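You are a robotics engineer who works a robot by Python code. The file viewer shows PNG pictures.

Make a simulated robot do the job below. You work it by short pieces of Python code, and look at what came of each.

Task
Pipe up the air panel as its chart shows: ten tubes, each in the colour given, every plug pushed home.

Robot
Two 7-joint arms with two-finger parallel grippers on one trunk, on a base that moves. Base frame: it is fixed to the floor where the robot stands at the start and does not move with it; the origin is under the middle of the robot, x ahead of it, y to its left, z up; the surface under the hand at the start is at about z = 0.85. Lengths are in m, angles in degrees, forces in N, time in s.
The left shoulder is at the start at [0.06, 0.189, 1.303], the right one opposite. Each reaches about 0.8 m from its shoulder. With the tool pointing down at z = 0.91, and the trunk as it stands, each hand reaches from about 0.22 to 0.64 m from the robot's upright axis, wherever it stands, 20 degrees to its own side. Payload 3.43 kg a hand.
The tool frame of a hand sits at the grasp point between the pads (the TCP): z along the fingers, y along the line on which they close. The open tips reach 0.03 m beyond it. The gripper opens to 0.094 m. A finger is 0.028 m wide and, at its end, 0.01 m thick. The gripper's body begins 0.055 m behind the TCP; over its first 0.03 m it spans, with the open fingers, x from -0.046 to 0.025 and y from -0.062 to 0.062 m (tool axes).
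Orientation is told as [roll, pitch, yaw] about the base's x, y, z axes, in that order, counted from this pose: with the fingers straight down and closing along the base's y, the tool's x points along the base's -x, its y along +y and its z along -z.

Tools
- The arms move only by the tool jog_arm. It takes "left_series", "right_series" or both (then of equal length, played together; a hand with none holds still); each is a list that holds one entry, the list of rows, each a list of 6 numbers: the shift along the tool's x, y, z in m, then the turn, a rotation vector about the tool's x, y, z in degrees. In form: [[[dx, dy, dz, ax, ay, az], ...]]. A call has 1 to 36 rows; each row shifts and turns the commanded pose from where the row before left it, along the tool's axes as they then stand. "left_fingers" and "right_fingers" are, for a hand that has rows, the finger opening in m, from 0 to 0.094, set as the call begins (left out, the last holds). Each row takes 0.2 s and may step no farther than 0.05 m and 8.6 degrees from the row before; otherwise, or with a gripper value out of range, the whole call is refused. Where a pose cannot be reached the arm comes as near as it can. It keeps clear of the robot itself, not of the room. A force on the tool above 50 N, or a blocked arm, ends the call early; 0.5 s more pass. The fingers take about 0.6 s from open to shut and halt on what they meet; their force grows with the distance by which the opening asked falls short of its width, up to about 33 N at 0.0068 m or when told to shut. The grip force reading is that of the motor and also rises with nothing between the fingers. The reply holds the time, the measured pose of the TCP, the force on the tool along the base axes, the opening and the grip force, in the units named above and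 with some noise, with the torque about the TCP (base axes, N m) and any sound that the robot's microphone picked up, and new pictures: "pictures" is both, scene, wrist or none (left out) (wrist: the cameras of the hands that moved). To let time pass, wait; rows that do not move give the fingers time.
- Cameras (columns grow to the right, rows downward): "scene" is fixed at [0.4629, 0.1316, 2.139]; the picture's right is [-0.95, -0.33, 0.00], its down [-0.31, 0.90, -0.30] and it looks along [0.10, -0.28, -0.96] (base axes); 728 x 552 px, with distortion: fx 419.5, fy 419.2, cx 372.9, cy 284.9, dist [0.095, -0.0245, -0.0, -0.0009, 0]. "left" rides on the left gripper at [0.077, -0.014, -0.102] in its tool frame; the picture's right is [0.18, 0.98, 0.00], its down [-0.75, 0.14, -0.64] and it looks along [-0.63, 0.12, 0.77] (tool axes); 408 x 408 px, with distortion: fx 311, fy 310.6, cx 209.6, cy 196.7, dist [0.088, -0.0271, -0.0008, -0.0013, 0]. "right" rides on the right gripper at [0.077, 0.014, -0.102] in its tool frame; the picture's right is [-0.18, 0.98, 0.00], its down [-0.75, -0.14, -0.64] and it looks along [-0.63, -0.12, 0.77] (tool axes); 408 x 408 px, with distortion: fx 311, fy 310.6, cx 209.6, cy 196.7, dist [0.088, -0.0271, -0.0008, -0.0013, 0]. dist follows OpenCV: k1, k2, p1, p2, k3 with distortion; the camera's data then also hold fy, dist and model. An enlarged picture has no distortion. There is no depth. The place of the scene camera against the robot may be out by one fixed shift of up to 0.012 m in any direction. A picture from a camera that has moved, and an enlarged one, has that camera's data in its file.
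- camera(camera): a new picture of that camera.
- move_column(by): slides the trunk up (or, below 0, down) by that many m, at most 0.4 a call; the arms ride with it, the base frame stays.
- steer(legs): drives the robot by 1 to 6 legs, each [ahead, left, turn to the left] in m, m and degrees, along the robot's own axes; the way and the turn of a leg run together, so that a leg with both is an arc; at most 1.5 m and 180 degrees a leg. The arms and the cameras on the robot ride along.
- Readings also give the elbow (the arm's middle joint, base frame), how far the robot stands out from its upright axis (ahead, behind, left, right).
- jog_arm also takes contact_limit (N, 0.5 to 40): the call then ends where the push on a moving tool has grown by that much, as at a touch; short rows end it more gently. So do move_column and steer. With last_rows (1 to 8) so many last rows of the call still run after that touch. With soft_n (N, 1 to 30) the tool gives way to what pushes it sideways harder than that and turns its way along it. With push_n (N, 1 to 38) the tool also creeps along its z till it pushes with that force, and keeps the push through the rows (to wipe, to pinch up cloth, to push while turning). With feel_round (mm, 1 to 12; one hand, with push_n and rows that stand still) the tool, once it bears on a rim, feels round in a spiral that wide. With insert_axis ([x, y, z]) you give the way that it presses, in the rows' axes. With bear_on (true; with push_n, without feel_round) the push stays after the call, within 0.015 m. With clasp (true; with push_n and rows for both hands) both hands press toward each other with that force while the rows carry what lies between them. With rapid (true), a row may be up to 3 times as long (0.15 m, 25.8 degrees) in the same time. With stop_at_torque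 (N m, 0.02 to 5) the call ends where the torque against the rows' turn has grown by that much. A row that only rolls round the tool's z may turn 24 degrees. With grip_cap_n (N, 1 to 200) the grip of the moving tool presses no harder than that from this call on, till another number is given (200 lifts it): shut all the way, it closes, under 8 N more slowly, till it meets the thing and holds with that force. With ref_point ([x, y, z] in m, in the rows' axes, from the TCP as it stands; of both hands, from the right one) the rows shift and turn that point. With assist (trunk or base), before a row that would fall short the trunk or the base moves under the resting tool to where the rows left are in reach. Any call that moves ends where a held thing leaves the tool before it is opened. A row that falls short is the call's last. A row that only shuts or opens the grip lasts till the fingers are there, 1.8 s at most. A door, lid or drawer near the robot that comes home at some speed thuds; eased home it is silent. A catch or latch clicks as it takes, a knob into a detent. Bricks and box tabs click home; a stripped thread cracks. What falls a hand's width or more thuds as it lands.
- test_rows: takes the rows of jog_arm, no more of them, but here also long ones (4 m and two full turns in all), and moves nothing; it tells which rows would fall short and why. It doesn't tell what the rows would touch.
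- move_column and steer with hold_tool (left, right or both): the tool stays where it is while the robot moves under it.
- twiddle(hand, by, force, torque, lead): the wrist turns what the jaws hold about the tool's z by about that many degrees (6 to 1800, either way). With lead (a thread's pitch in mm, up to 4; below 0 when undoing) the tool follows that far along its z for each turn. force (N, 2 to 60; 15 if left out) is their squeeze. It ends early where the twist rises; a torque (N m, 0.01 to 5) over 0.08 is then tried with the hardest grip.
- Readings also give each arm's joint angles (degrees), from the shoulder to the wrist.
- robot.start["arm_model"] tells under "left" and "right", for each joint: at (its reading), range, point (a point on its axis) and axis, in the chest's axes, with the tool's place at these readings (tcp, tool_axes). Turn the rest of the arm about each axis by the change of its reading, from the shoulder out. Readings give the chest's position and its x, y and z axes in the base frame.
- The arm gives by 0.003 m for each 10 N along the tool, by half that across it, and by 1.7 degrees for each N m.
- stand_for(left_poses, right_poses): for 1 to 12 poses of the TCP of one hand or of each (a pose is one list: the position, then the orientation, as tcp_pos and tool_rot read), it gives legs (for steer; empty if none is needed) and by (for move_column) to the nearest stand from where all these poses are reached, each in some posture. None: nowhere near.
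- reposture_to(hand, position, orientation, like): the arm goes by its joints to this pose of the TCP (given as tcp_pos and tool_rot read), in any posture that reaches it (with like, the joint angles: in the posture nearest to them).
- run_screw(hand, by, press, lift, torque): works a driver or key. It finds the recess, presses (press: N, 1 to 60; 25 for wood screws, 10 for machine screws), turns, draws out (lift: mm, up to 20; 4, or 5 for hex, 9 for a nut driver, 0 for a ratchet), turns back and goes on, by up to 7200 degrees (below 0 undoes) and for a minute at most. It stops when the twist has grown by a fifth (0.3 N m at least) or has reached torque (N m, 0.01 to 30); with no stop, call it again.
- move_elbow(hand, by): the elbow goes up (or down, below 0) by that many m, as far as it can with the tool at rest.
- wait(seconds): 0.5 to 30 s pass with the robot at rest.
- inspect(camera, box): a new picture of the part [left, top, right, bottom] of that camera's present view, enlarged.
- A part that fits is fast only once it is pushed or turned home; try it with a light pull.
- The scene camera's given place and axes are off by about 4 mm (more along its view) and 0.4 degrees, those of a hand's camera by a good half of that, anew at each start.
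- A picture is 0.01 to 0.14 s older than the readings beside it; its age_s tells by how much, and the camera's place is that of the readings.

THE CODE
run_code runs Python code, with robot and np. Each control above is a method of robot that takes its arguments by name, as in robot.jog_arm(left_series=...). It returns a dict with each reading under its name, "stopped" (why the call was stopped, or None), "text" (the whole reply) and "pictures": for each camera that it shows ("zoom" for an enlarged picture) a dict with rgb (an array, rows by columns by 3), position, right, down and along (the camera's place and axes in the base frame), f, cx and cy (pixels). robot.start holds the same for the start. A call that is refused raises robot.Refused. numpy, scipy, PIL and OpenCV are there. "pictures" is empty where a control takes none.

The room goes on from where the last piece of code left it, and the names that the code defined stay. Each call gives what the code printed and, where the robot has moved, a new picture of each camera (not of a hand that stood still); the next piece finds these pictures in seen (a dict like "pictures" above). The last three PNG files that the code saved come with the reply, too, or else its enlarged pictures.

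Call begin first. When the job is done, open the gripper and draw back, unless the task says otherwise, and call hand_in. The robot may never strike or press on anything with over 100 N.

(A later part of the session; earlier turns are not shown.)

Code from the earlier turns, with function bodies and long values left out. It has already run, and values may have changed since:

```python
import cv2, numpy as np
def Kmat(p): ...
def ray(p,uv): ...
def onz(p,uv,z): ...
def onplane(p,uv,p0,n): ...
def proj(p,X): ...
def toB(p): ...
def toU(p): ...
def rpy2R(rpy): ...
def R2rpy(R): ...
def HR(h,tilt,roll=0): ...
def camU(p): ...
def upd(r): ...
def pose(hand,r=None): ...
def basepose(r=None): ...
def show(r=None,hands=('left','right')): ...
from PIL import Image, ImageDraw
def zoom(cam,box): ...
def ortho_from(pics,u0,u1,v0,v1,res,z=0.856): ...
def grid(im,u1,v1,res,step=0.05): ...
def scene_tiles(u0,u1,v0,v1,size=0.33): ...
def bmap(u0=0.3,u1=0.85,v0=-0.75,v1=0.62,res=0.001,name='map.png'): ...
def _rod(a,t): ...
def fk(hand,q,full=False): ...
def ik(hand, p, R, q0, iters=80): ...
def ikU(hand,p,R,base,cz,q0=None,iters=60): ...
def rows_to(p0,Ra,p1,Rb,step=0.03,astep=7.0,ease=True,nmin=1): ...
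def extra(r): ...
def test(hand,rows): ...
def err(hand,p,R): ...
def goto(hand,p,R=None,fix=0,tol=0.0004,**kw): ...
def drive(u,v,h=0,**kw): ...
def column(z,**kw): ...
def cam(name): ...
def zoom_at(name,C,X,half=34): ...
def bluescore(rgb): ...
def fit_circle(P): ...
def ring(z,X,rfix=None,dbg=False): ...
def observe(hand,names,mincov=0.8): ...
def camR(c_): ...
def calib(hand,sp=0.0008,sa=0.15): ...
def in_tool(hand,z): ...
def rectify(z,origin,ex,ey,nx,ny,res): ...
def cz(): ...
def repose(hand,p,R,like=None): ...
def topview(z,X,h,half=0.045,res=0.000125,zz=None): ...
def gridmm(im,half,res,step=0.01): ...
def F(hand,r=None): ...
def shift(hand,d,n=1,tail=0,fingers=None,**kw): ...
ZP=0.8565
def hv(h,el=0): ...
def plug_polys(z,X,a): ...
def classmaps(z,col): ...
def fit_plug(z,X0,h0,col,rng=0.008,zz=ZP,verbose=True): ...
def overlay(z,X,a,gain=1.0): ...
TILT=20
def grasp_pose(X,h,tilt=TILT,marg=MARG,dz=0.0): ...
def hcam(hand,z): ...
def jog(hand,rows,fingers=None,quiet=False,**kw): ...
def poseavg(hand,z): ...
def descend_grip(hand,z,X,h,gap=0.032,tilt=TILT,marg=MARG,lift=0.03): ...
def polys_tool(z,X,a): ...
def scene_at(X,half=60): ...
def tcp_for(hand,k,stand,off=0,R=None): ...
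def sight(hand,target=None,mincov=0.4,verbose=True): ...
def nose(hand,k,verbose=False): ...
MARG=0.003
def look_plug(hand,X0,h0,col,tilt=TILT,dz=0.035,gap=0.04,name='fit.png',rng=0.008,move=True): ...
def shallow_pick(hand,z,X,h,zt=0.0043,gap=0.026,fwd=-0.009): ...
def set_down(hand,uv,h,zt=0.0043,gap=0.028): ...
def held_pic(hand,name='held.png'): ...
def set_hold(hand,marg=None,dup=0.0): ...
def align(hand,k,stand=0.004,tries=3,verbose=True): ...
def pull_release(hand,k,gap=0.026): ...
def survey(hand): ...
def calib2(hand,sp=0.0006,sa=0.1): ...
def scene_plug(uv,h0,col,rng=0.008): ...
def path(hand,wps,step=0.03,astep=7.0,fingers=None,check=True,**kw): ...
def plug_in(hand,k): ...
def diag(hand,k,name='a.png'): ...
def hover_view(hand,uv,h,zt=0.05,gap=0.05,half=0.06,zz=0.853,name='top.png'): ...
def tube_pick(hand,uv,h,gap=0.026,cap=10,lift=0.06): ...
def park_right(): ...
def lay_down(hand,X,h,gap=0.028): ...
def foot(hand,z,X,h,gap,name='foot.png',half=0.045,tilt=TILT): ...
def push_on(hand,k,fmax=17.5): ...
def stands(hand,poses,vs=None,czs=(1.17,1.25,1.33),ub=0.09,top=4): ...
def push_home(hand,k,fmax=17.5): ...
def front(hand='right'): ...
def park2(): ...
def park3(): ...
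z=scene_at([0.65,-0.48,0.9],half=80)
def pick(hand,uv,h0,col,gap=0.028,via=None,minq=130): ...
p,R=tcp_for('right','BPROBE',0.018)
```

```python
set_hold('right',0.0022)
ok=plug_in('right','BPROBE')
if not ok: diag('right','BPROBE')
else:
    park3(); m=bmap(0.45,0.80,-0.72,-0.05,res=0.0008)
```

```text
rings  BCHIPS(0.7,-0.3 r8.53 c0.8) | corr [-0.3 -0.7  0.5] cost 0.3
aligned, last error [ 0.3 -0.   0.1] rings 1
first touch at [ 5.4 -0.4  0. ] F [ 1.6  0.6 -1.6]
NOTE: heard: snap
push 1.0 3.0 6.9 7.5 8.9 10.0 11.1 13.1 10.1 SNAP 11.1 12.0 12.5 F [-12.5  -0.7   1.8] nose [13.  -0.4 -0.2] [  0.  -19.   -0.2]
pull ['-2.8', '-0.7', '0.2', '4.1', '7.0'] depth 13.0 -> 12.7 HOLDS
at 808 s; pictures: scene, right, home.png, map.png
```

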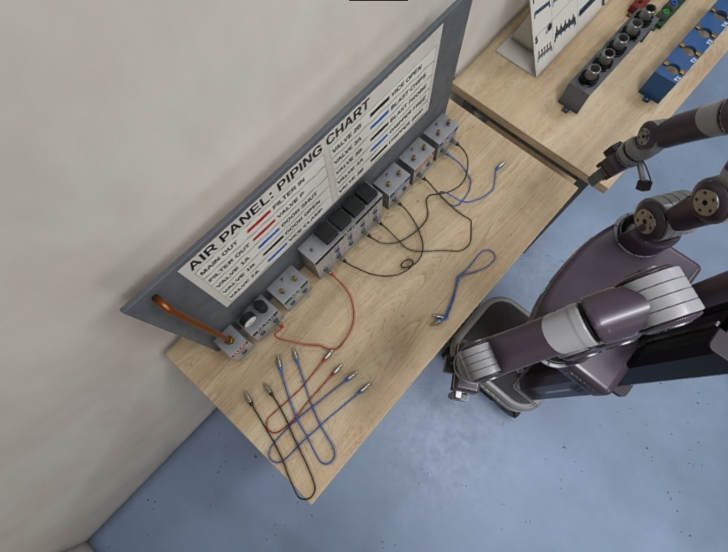

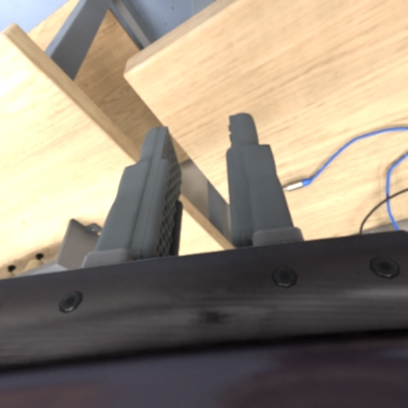

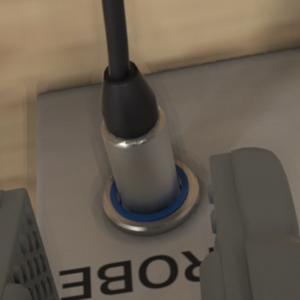

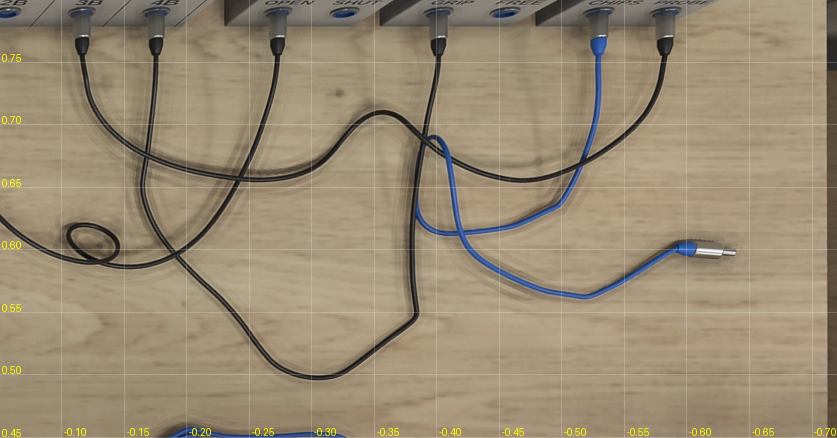

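```python
pick('right',[0.599,-0.628],-93,'blue',via=[([0.50,-0.58,1.04],HR(-60,10))])
path('right',[([0.57,-0.58,0.98],HR(-70,16)),([0.55,-0.47,1.04],HR(0,22)),([0.55,-0.40,1.04],HR(20,22))],step=0.016,astep=5)
drive(0.095,0.0,contact_limit=4); show(hands=['right'])
p,R=tcp_for('right','3A',0.018)
path('right',[([0.56,-0.05,1.03],HR(25,22))],step=0.012,astep=5,contact_limit=3)
path('right',[([0.66,-0.10,0.99],HR(0,TILT)),(p,R)],step=0.016,astep=5); show(hands=['right'])
zz=held_pic('right','held2.png')
```

```text
plug [ 0.5991 -0.6246  0.8565] -93.6 shift [ 0.1  3.4 -0.6] quality 228
plug [ 0.5979 -0.6204  0.8565] -96.5 shift [-4.2  1.2 -2.9] quality 192
touch z err 0.1 mm
gap 0.0117 grip 33.2 F [-0.4 -0.3  1.5]
lifted gap 0.0117 F [-1.  -0.6 -0.3]
t 832.8 stopped None base [ 0.0927  0.0094 -0.16  ] chest z 1.1997
  right [ 0.5436 -0.0769  1.0403] [  0.  -22.2  19.5] F [-0.7 -0.4  0.1] gap 0.0114 grip 33.1 q [-13.7, 5.3, 40.9, 102.2, 14.0, 9.7, -19.3]
t 838.6 stopped None base [ 0.0927  0.0093 -0.16  ] chest z 1.1984
  right [ 0.7249 -0.1028  0.9676] [ -0.1 -20.2   0.2] F [-0.8 -0.6 -0.5] gap 0.0111 grip 32.6 q [-8.9, 48.9, 23.3, 60.6, -6.3, 27.3, 13.7]
at 839 s; pictures: scene, right, left, fit.png, held2.png
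```

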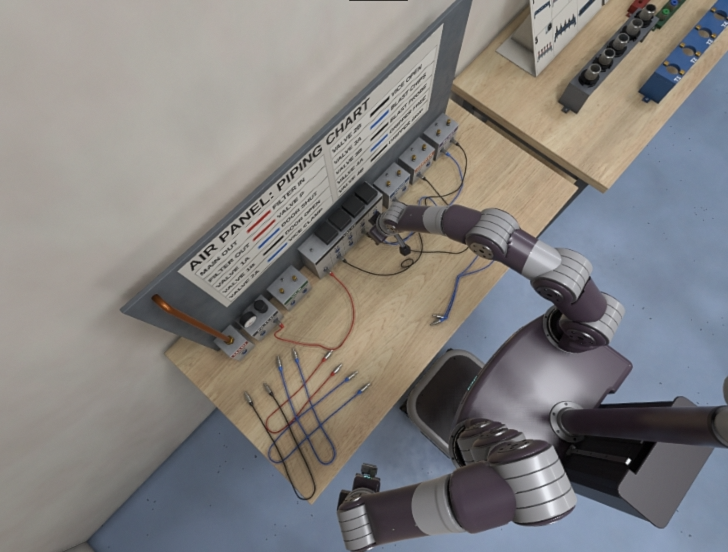

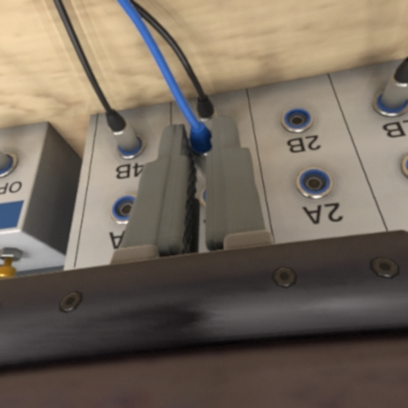

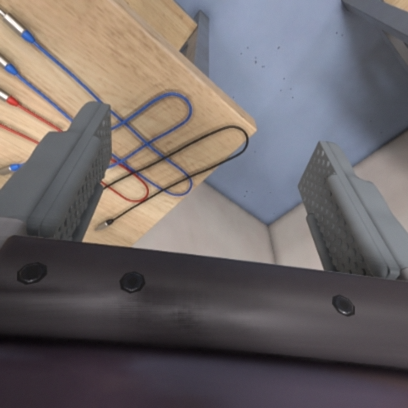

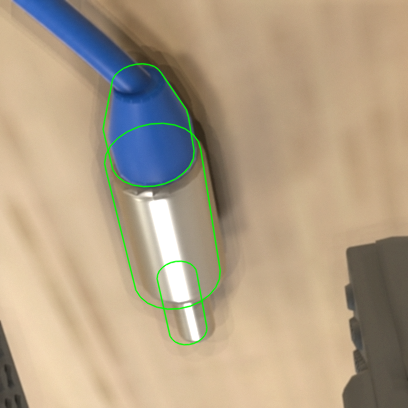

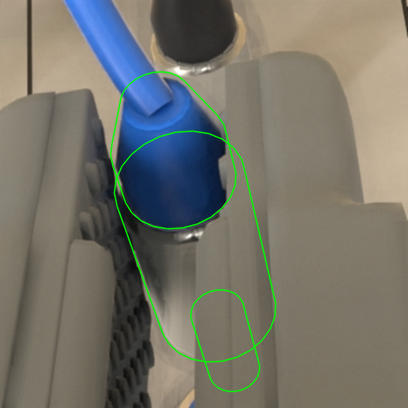

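```python
set_hold('right',0.0028)
ok=plug_in('right','3A')
if not ok: diag('right','3A')
else:
    park2(); m=bmap(0.33,0.82,-0.65,0.2,res=0.0008)
```

```text
rings  1B(-1.0,1.0 r8.50 c0.8) 2A(-0.7,0.7 r8.55 c1.0) 2B(-0.7,0.6 r8.57 c1.0) 4A(-0.7,0.6 r8.57 c0.7) 4B(-0.6,1.1 r8.33 c0.7) | corr [-0.2  0.6 -0.5] cost 1.0
aligned, last error [0.5 0.2 0.2] rings 4
first touch at [ 4.9 -0.1  0.1] F [-0.6  0.4 -1.1]
NOTE: heard: snap
push 4.9 3.2 6.3 8.0 7.8 9.6 10.2 11.5 13.2 9.0 SNAP 10.7 10.0 12.1 F [-12.1   0.2   1.7] nose [14.9 -0.1 -0.5] [ -0.3 -19.2  -0.2]
pull ['-2.7', '-1.5', '1.0', '3.8', '5.5'] depth 14.8 -> 14.8 HOLDS
at 869 s; pictures: scene, right, home.png, map.png
```

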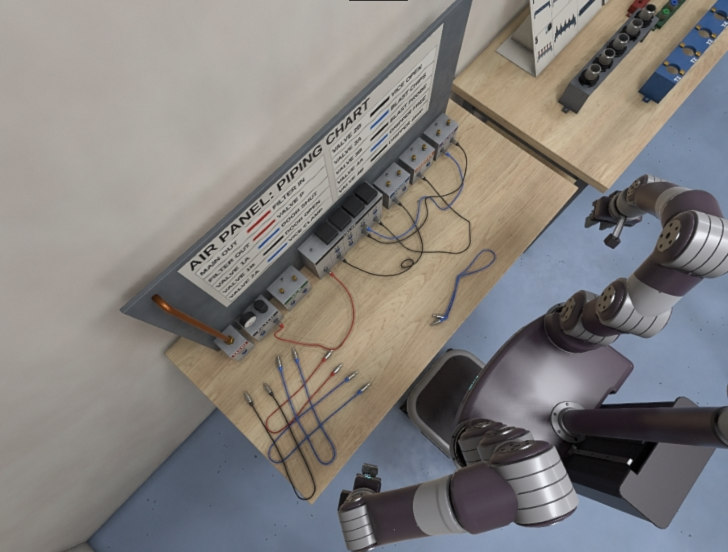

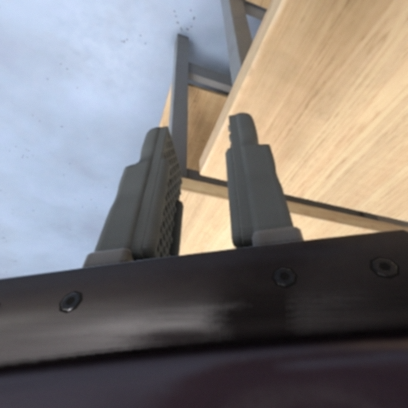

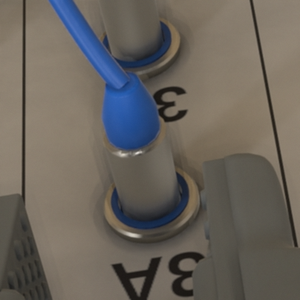

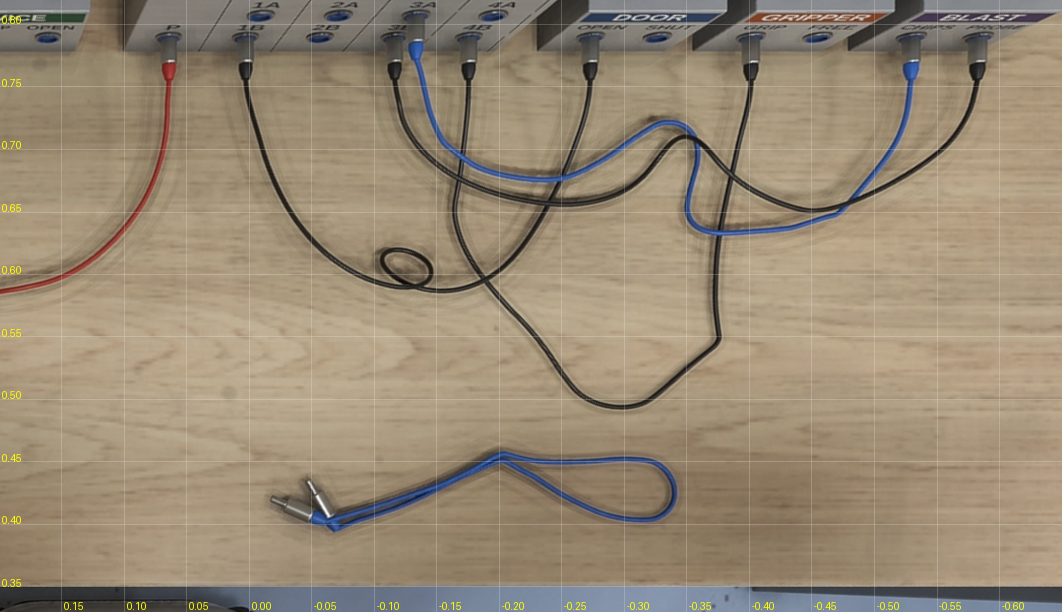

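```python
path('right',[([0.40,-0.25,1.06],HR(0,8)),([0.42,-0.06,0.98],HR(65,8))],step=0.04)
z=hover_view('right',[0.418,-0.045],65,gap=0.06,zt=0.05,zz=0.8565,half=0.05); show(hands=['right'])
Image.fromarray(zoom('right',[140,20,280,160])['rgb']).save('a.png')
```

```text
t 876.2 stopped None base [ 0.0927  0.0093 -0.16  ] chest z 1.1994
  right [ 0.4178 -0.0433  0.9315] [ 0.2 -0.2 64.9] F [-1.   0.2 -0.8] gap 0.0606 grip 0.0 q [-27.2, 23.7, 35.3, 111.7, 1.5, 9.2, -39.4]
at 876 s; pictures: scene, right, top.png, a.png
```

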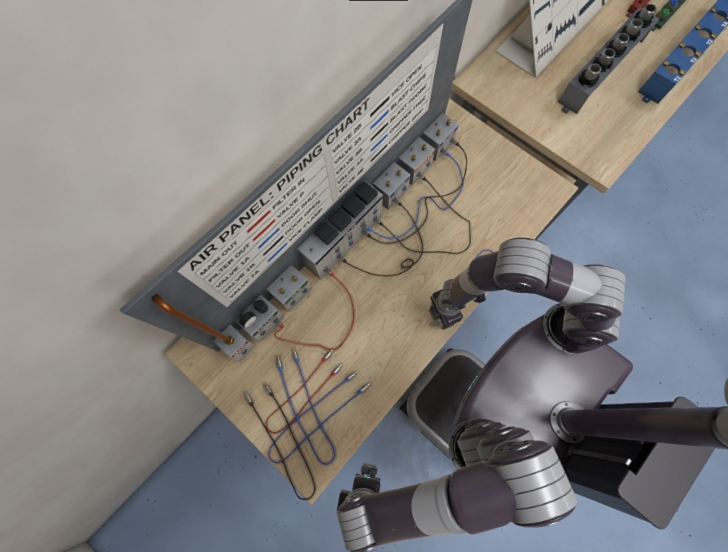

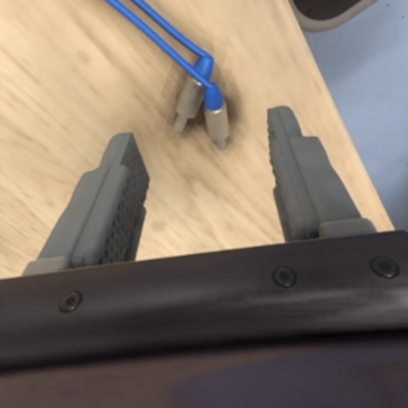

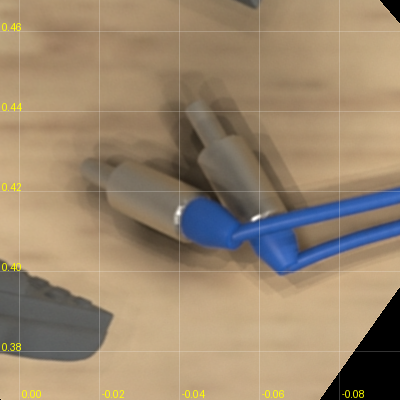

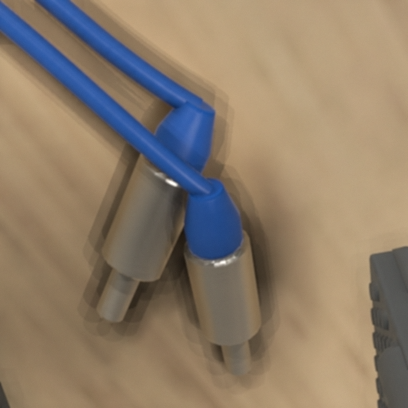

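```python
X=np.array([0.4222,-0.0235,ZP]); h=68
shallow_pick('right',z,X,h,fwd=0.002,gap=0.018,zt=0.0012)
goto('right',[0.44,0.02,0.915],HR(75,0),step=0.012)
set_down('right',[0.47,0.05],75,zt=0.0012)
z,X,h,ql=look_plug('right',np.array([0.47,0.05,0])-0.002*hv(75),75,'blue',rng=0.012); foot('right',z,X,h,0.026)
```

```text
touch 0.00029999999999996696
gap 0.0118 11.0
gap 0.0118
touch 0.0009
plug [0.4707 0.0421 0.8565] 75.3 shift [ 1.2 -6.   0.3] quality 182
at 893 s; pictures: scene, right, fit.png, foot.png
```

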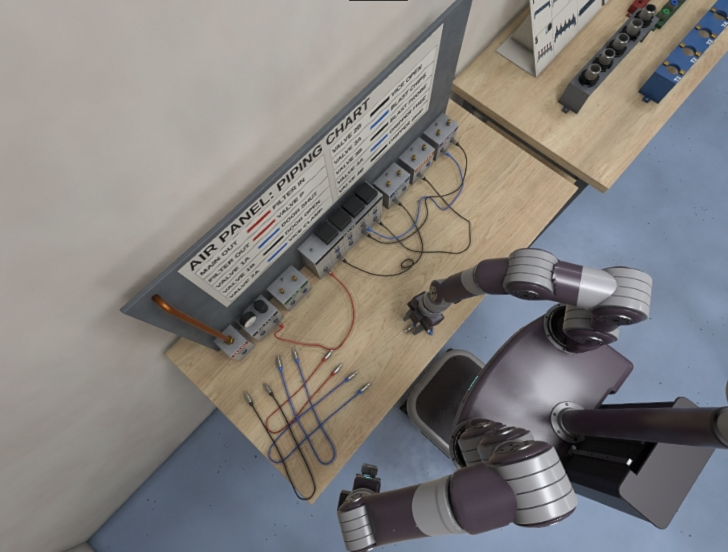

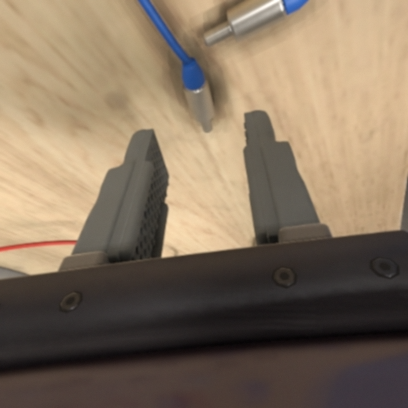

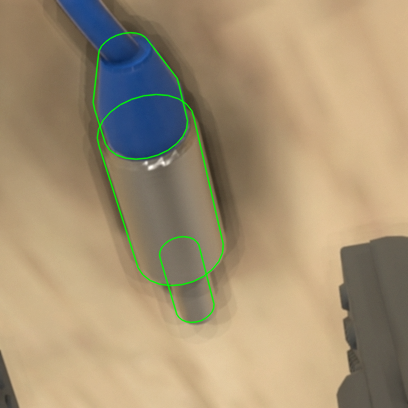

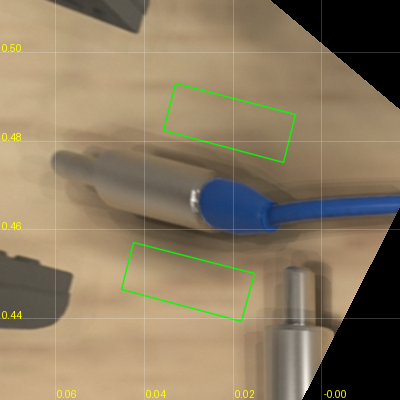

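```python
descend_grip('right',z,X,h,gap=0.024,marg=MARG); set_hold('right')
path('right',[([0.50,-0.02,1.0],HR(50,18)),([0.56,-0.20,1.08],HR(0,24))],step=0.016,astep=5)
drive(0.095,-0.14); column(1.18)
p,R=tcp_for('right','GFREE',0.018)
path('right',[([0.70,-0.434,0.99],HR(0,TILT)),([0.72,-0.434,0.95],R),(p,R)],step=0.016,astep=5); show(hands=['right'])
zz=held_pic('right','held2.png')
```

```text
touch z err 0.5 mm
gap 0.0115 grip 33.0 F [-0.3 -0.1  0.1]
lifted gap 0.0115 F [ 0.4 -0.  -0.4]
t 912.5 stopped None base [ 0.0976 -0.1388 -0.66  ] chest z 1.1825
  right [ 0.7225 -0.4319  0.9171] [  0.  -20.3   0. ] F [-0.4 -0.2 -0.2] gap 0.0115 grip 33.3 q [11.3, 63.9, -0.1, 75.0, 11.4, 21.6, -21.5]
at 913 s; pictures: scene, right, left, held2.png
```

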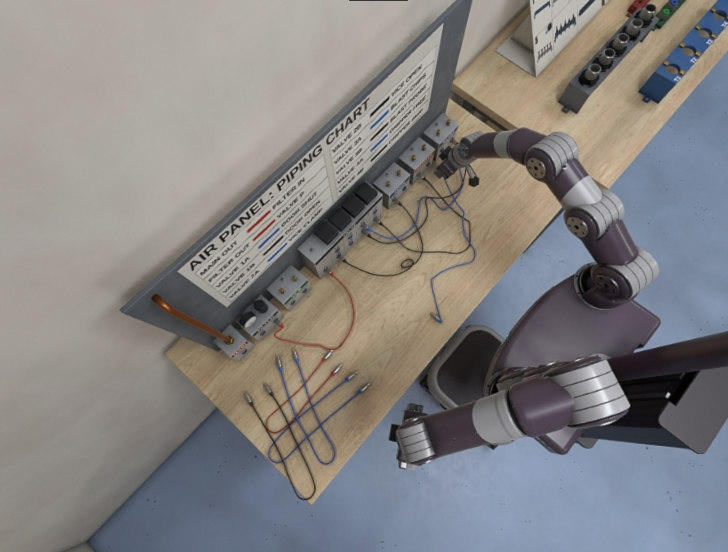

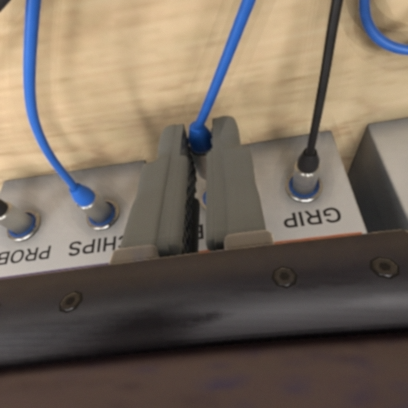

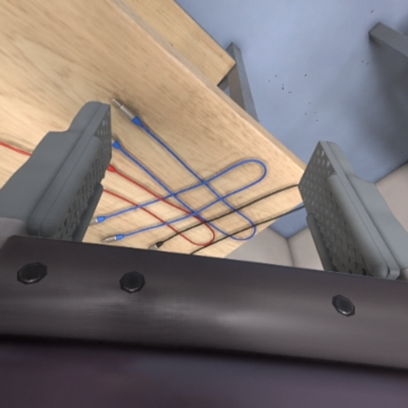

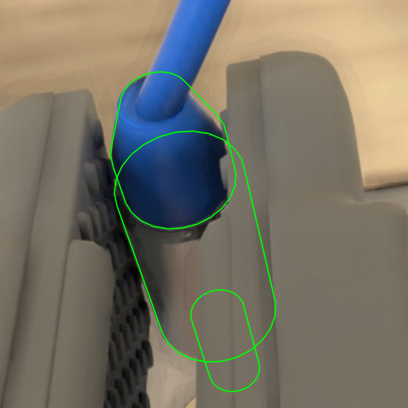

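```python
set_hold('right',0.0025)
ok=plug_in('right','GFREE')
if not ok: diag('right','GFREE')
else:
    park3(); m=bmap(0.33,0.82,-0.6,0.1,res=0.0009)
```

```text
rings  GGRIP(0.7,0.9 r8.50 c0.7) BCHIPS(-0.1,1.0 r8.44 c0.7) BPROBE(-0.5,1.1 r8.43 c0.6) | corr [ 0.5 -0.3 -1.2] cost 1.3
aligned, last error [-0.1  0.2 -0.6] rings 3
first touch at [ 5.5  0.  -0.3] F [-1.4  0.9 -0.3]
NOTE: heard: snap
push 3.2 4.3 7.2 8.3 10.2 11.5 12.0 12.8 9.6 SNAP 9.3 11.6 14.2 F [-14.2   0.5   1.2] nose [14.7  0.1 -0.7] [  0.3 -19.1   0. ]
pull ['-0.8', '1.4', '4.5', '4.7'] depth 14.7 -> 14.6 HOLDS
at 940 s; pictures: scene, right, home.png, map.png
```

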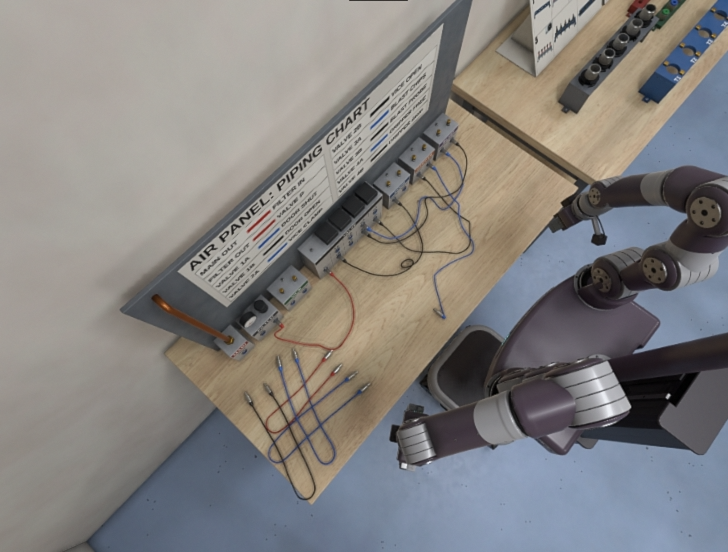

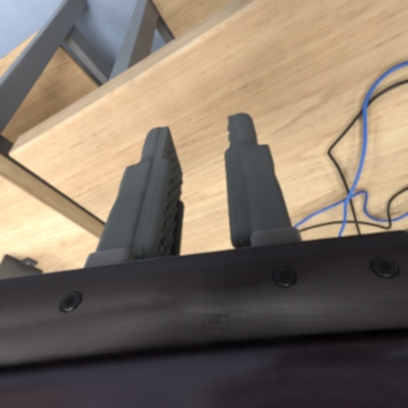

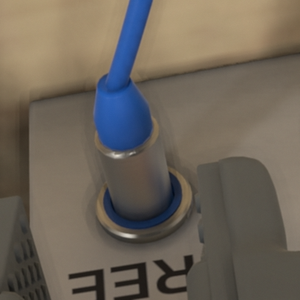

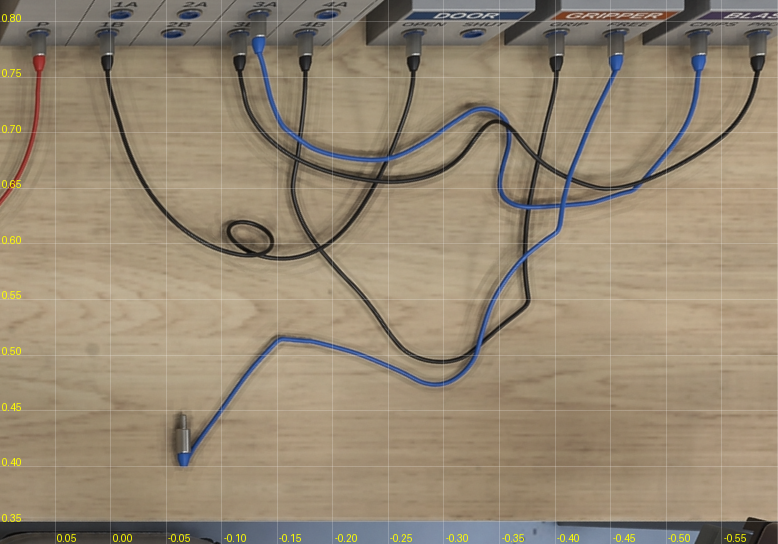

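```python
drive(0.095,0.0); column(1.20)
X0,h0,im=scene_plug([0.436,-0.064],0,'blue')
path('right',[([0.42,-0.07,1.0],HR(5,0))],step=0.04)
z,X,h,ql=look_plug('right',X0,h0,'blue',tilt=0)
if ql>120:
    shallow_pick('right',z,X,h,fwd=0.004,gap=0.017,zt=0.002)
    path('right',[([0.45,-0.03,0.92],HR(60,0)),([0.47,0.01,0.91],HR(100,0))],step=0.012,astep=5)
    set_down('right',[0.47,0.02],100,zt=0.002)
    Image.fromarray(scene_at([0.47,-0.02,0.857],half=50)['rgb']).resize((480,362)).save('a.png')
    z,X,h,ql=look_plug('right',np.array([0.47,0.02,0])-0.004*hv(100),100,'blue',rng=0.012); foot('right',z,X,h,0.026)
```

```text
plug [ 0.4344 -0.0652  0.8565] 0.9 shift [-1.6 -1.2  0.9] quality 191
plug [ 0.4357 -0.063   0.8565] 0.2 shift [-1.7 -0.7 -0.7] quality 220
touch 0.0037000000000000366
gap 0.012 10.7
gap 0.012
touch 0.0034
plug [0.4699 0.014  0.8565] 105.2 shift [-0.8 -2.   5.2] quality 174
at 964 s; pictures: scene, right, left, a.png, fit.png, foot.png
```

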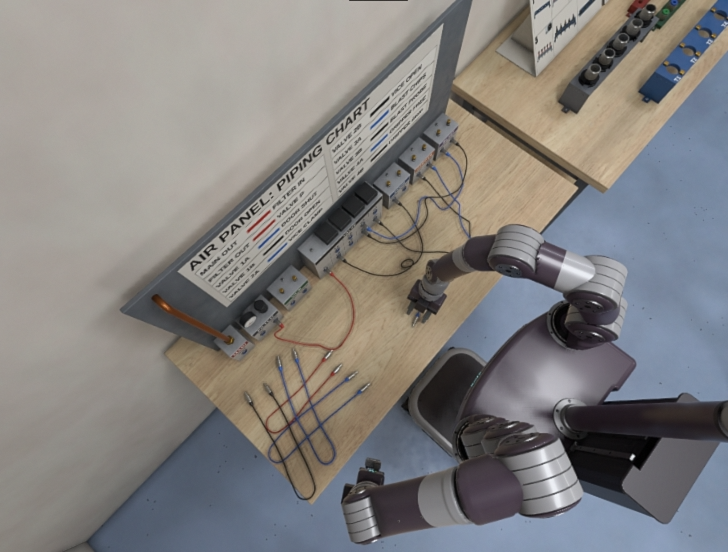

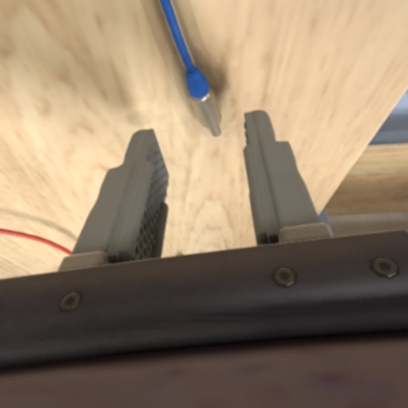

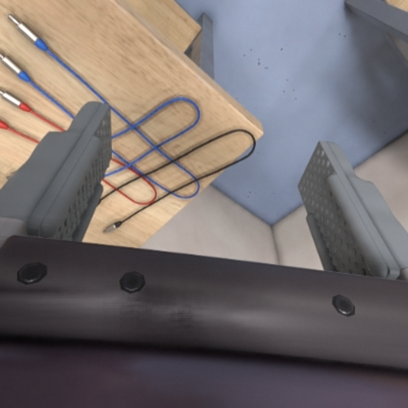

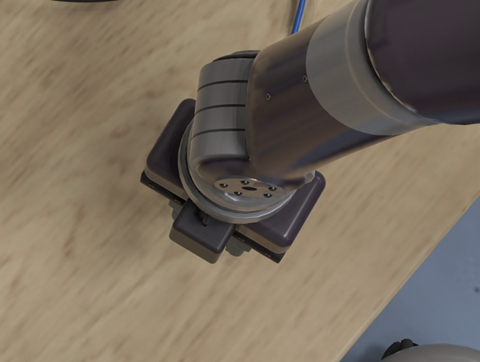

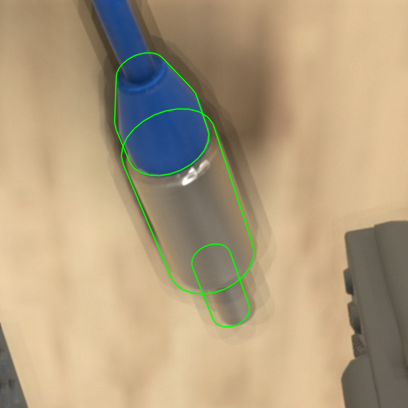

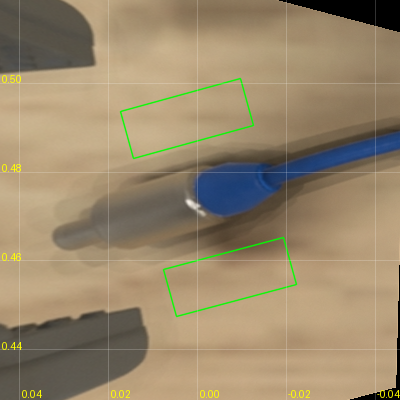

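```python
descend_grip('right',z,X,h,gap=0.028,marg=MARG); set_hold('right')
p,R=tcp_for('right','4A',0.018)
path('right',[([0.52,-0.05,0.99],HR(65,16)),([0.64,-0.15,1.03],HR(10,TILT)),([0.715,-0.162,1.0],R),(p,R)],step=0.016,astep=5); show(hands=['right'])
zz=held_pic('right','held2.png')
```

```text
touch z err -0.4 mm
gap 0.0118 grip 33.6 F [0.6 1.  1.6]
lifted gap 0.0118 F [-0.3 -0.3 -0.5]
t 977.5 stopped None base [ 0.093  -0.0056 -0.46  ] chest z 1.1995
  right [ 0.725  -0.1607  0.9675] [ -0.3 -20.1   0.2] F [ 0.   0.2 -0.1] gap 0.0118 grip 33.4 q [-4.0, 56.6, 5.1, 74.2, -3.5, 24.0, 6.3]
at 977 s; pictures: scene, right, held2.png
```

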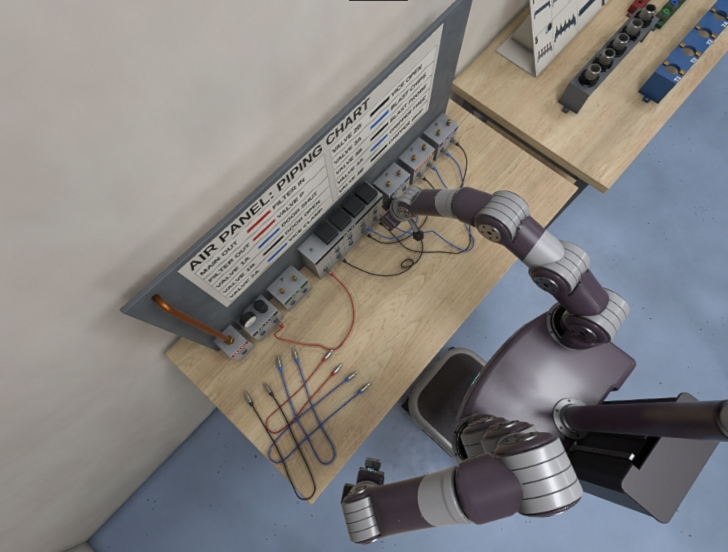

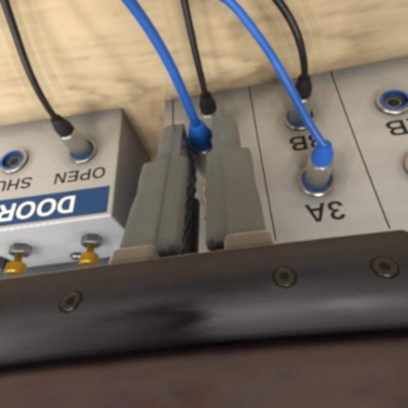

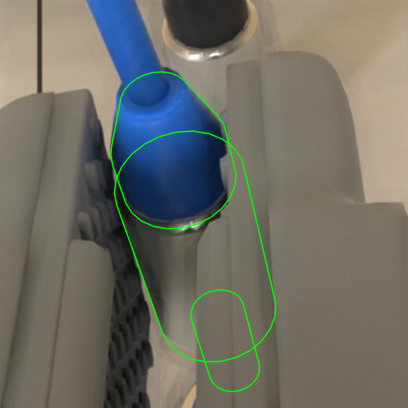

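```python
set_hold('right',0.0014)
ok=plug_in('right','4A')
if not ok: diag('right','4A')
else:
    park2(); m=bmap(0.33,0.82,-0.62,0.62,res=0.001)
    for uv,hd in (([0.692,0.50],-10),([0.668,0.447],-8)):
        o=stands('right',[grasp_pose(np.array(uv+[ZP]),hd,TILT,MARG)],vs=[0.29,0.35],czs=(1.17,1.22),top=2,ub=0.095)
    o=stands('right',[tcp_for('right','MAIN',-0.015)],vs=[0.29,0.35],czs=(1.12,1.17,1.22),top=2,ub=0.095)
```

```text
rings  3A(-0.1,-0.2 r8.46 c0.7) 3B(-0.0,-0.2 r8.47 c0.7) DOPEN(0.0,-0.3 r8.28 c0.6) | corr [-0.1  0.1  0.3] cost 0.8
aligned, last error [ 1.3 -0.1  0.1] rings 3
first touch at [ 5.6 -0.3 -0.9] F [-0.5  0.8 -1. ]
NOTE: heard: snap
push 4.6 5.1 6.4 7.8 8.3 11.3 11.7 13.2 9.5 SNAP 8.9 11.1 10.7 F [-10.7   3.3   1.2] nose [14.2 -0.3 -0.7] [  0.  -19.3  -0.3]
pull ['-4.0', '-1.4', '0.9', '3.0', '3.6', '7.1'] depth 14.2 -> 14.0 HOLDS
(7.9, 0.35, 1.17, [array([-39.,  79.,   3.,  39., -20.,  47.,  61.])])
(7.8, 0.35, 1.22, [array([-39.,  90.,  -1.,  31., -20.,  47.,  61.])])
(25.3, 0.35, 1.22, [array([-36.,  69.,  17.,  53., -28.,  30.,  67.])])
(23.1, 0.35, 1.17, [array([-36.,  61.,  17.,  58., -26.,  32.,  65.])])
(-10.1, 0.35, 1.22, [array([-26.,  91.,  -1.,  23., -11.,  49.,  31.])])
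(-15.1, 0.35, 1.12, [array([-25.,  84.,  -9.,  29., -10.,  55.,  29.])])
at 1006 s; pictures: scene, right, home.png, map.png
```

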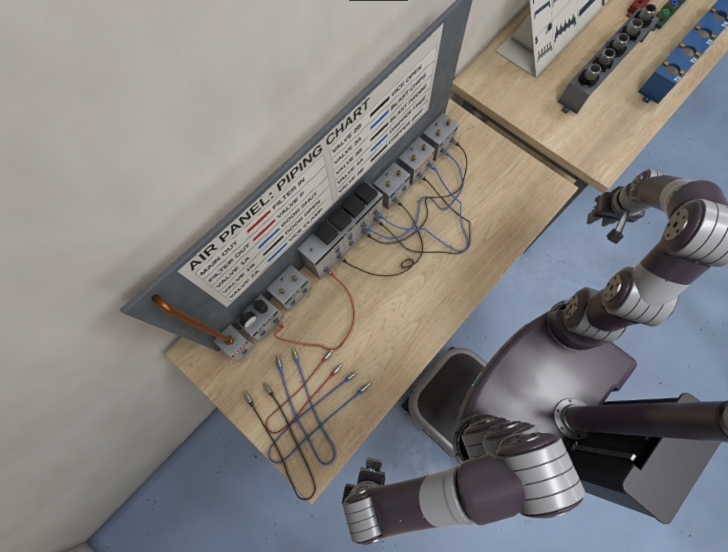

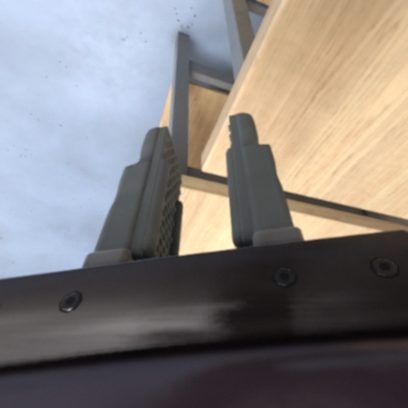

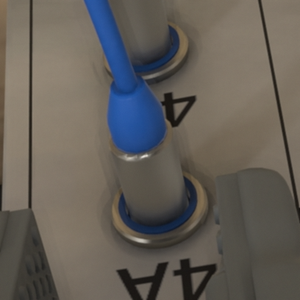

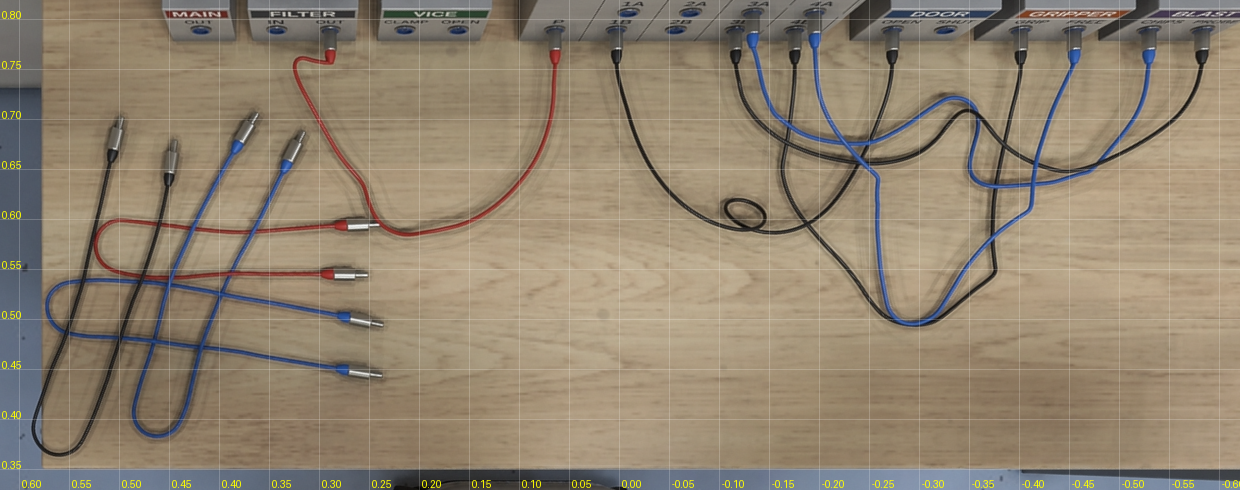

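```python
front(); drive(0.095,0.28); column(1.19)
pick('right',[0.678,0.322],-25,'blue',via=[([0.56,0.28,1.03],HR(-10,14))])
path('right',[([0.62,0.34,1.0],HR(-25,22)),([0.58,0.34,1.22],HR(-15,45)),([0.58,0.10,1.20],HR(-10,42))],step=0.018,astep=5)
p,R=tcp_for('right','1A',0.018)
path('right',[([0.66,0.015,1.03],HR(0,24)),([0.71,0.012,0.98],R),(p,R)],step=0.016,astep=5); show(hands=['right'])
zz=held_pic('right','held2.png')
```

```text
plug [0.6774 0.3216 0.8565] -26.8 shift [-0.6 -0.4 -1.8] quality 231
goto off [ 0.0012 -0.0027  0.0037] 0.13934268774687847
plug [0.6813 0.3239 0.8565] -28.2 shift [ 1.  -0.8 -1.4] quality 195
touch z err 0.0 mm
gap 0.0114 grip 32.9 F [ 0.7 -0.4  0. ]
lifted gap 0.0114 F [ 0.   1.2 -0.1]
t 1035.0 stopped None base [ 0.0955  0.2805 -0.76  ] chest z 1.19
  right [0.723  0.0129 0.9692] [ -0.5 -20.3   0.3] F [-0.7  0.4  0.4] gap 0.0114 grip 33.0 q [8.5, 58.4, -0.6, 77.4, 7.0, 24.8, -15.2]
at 1035 s; pictures: scene, right, left, fit.png, held2.png
```

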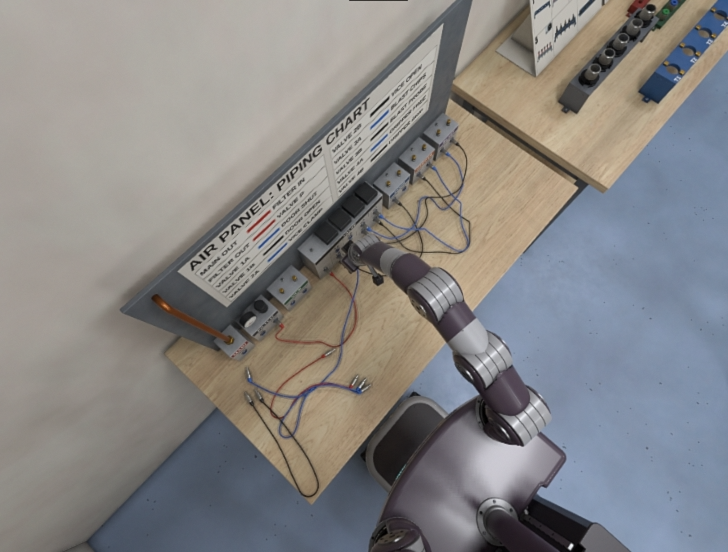

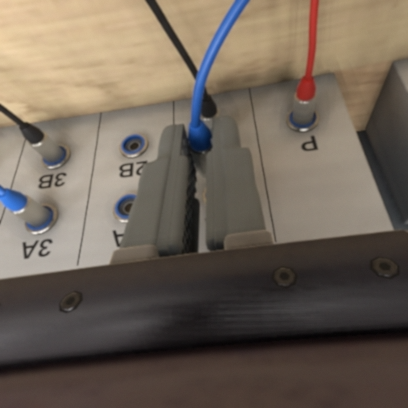

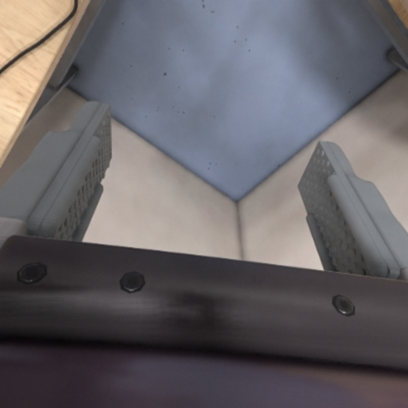

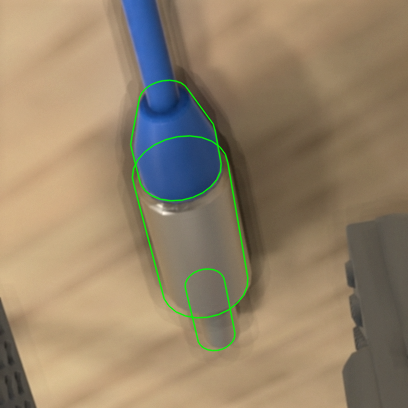

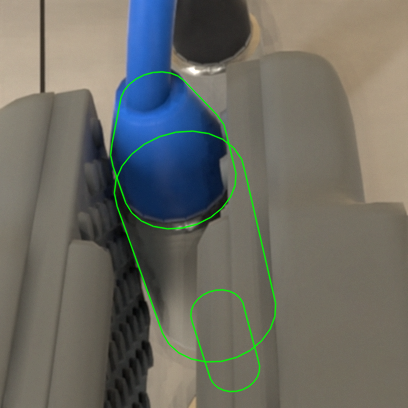

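```python
set_hold('right',0.0015)
ok=plug_in('right','1A')
if not ok: diag('right','1A')
else:
    park3(); m=bmap(0.33,0.82,0.0,0.62,res=0.0006)
```

```text
rings  P(0.1,0.5 r8.44 c0.8) 2A(0.1,0.4 r8.59 c0.6) 2B(-0.0,0.2 r8.64 c1.0) 3A(0.2,0.8 r8.38 c0.6) 3B(0.1,0.7 r8.33 c0.6) | corr [ 0.2 -0.2 -0.6] cost 2.5
aligned, last error [-0.5  0.  -0.3] rings 5
first touch at [ 8.2 -0.1 -0.7] F [ 2.9 -1.  -2.5]
NOTE: heard: snap
push 2.2 4.2 7.0 8.7 9.3 11.8 13.2 14.1 9.9 SNAP 9.6 12.2 F [-12.2  -0.1  -1.6] nose [15.5 -0.2 -0.9] [  0.4 -19.   -0.5]
pull ['-1.8', '-0.9', '2.3', '4.6'] depth 15.5 -> 15.6 HOLDS
at 1062 s; pictures: scene, right, home.png, map.png
```

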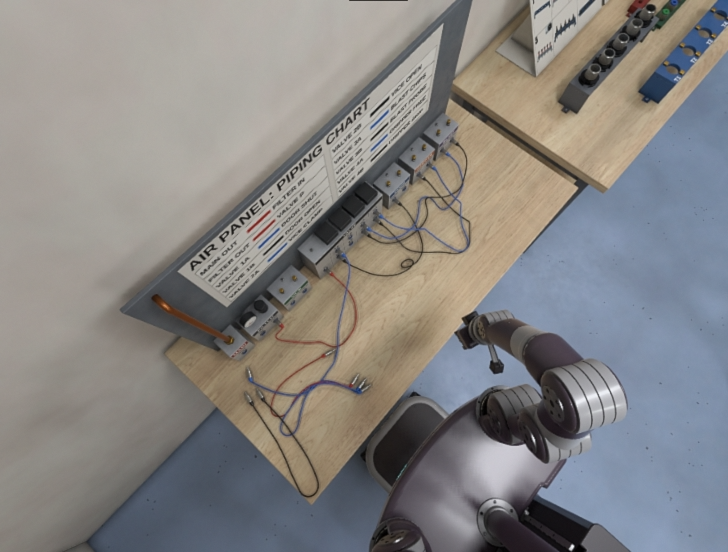

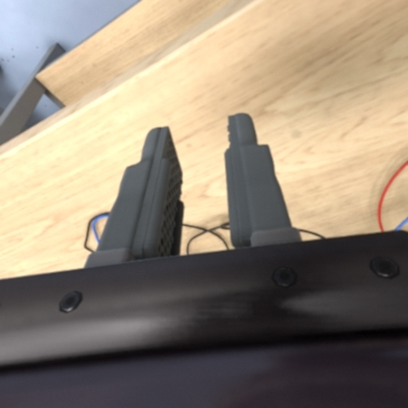

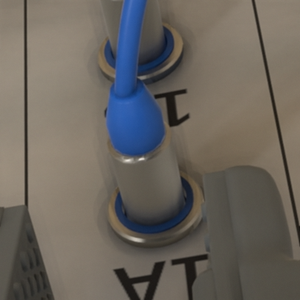

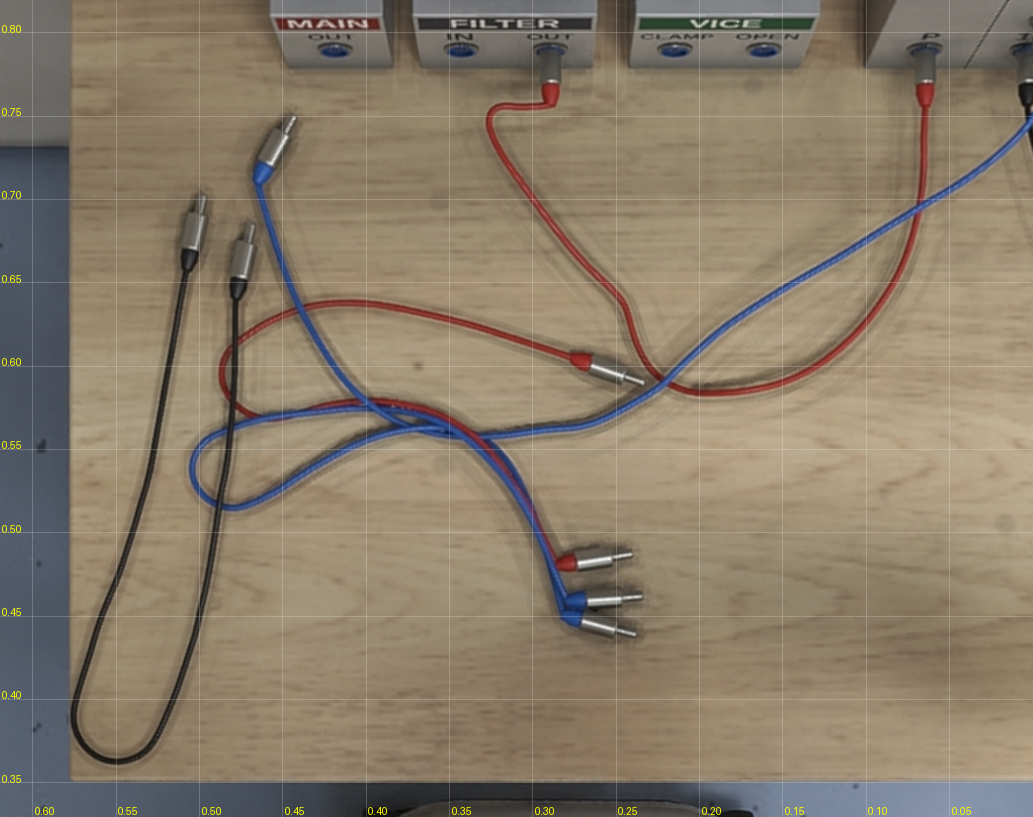

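```python
path('right',[([0.50,0.25,1.03],HR(20,10)),([0.545,0.35,0.96],HR(10,3))],step=0.04,fingers=0.094)
z=hcam('right',zoom('right',[110,10,310,210])); Image.fromarray(z['rgb'][::-1,::-1]).resize((700,700),Image.BICUBIC).save('a.png')
z=scene_at([0.56,0.37,0.86],half=60); Image.fromarray(z['rgb']).save('b.png') if False else None
```

```text
at 1065 s; pictures: scene, right, a.png
```

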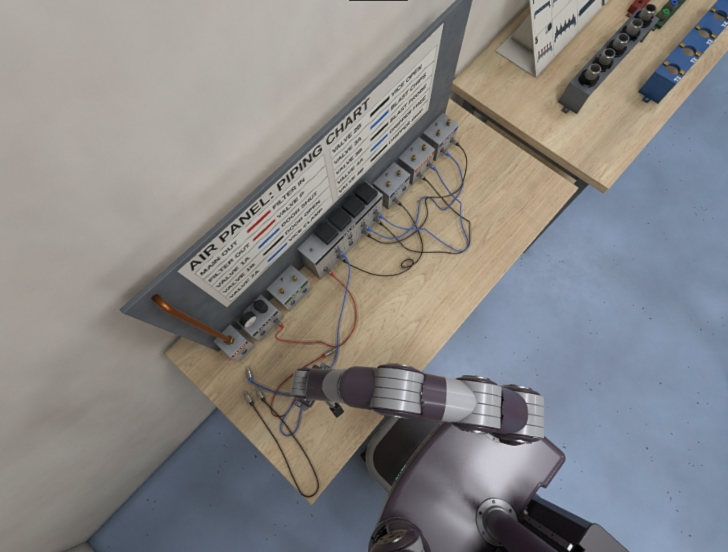

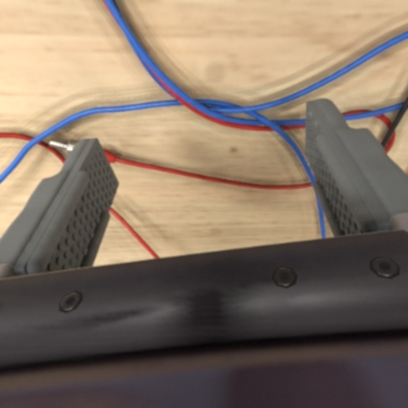

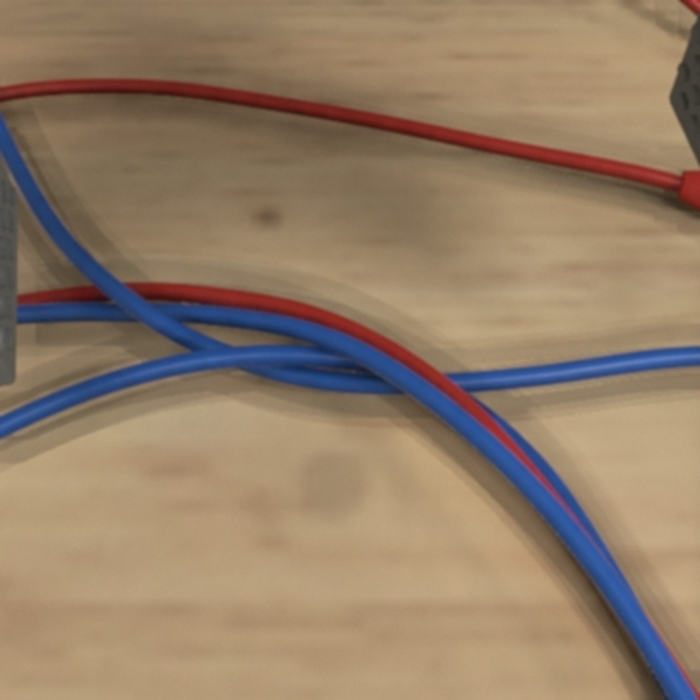

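```python
path('right',[([0.47,0.29,0.95],HR(-60,0)),([0.47,0.275,0.93],HR(-88,0))],step=0.04,fingers=0.094)
z=hcam('right',zoom('right',[120,0,300,180])); Image.fromarray(z['rgb']).resize((700,700),Image.BICUBIC).save('a.png')
im=ortho_from([z],0.42,0.54,0.22,0.34,0.0002,z=ZP); grid(im,0.54,0.34,0.0002,step=0.02).save('top.png'); show(hands=['right'])
```

```text
t 1069.1 stopped None base [ 0.0955  0.2806 -0.76  ] chest z 1.1866
  right [0.4705 0.2744 0.9304] [  0.3   0.4 -88.3] F [-0.3  0.1 -0.3] gap 0.0937 grip 0.1 q [-30.1, 33.6, 22.4, 104.5, 0.5, 19.0, 117.2]
at 1069 s; pictures: scene, right, a.png, top.png
```

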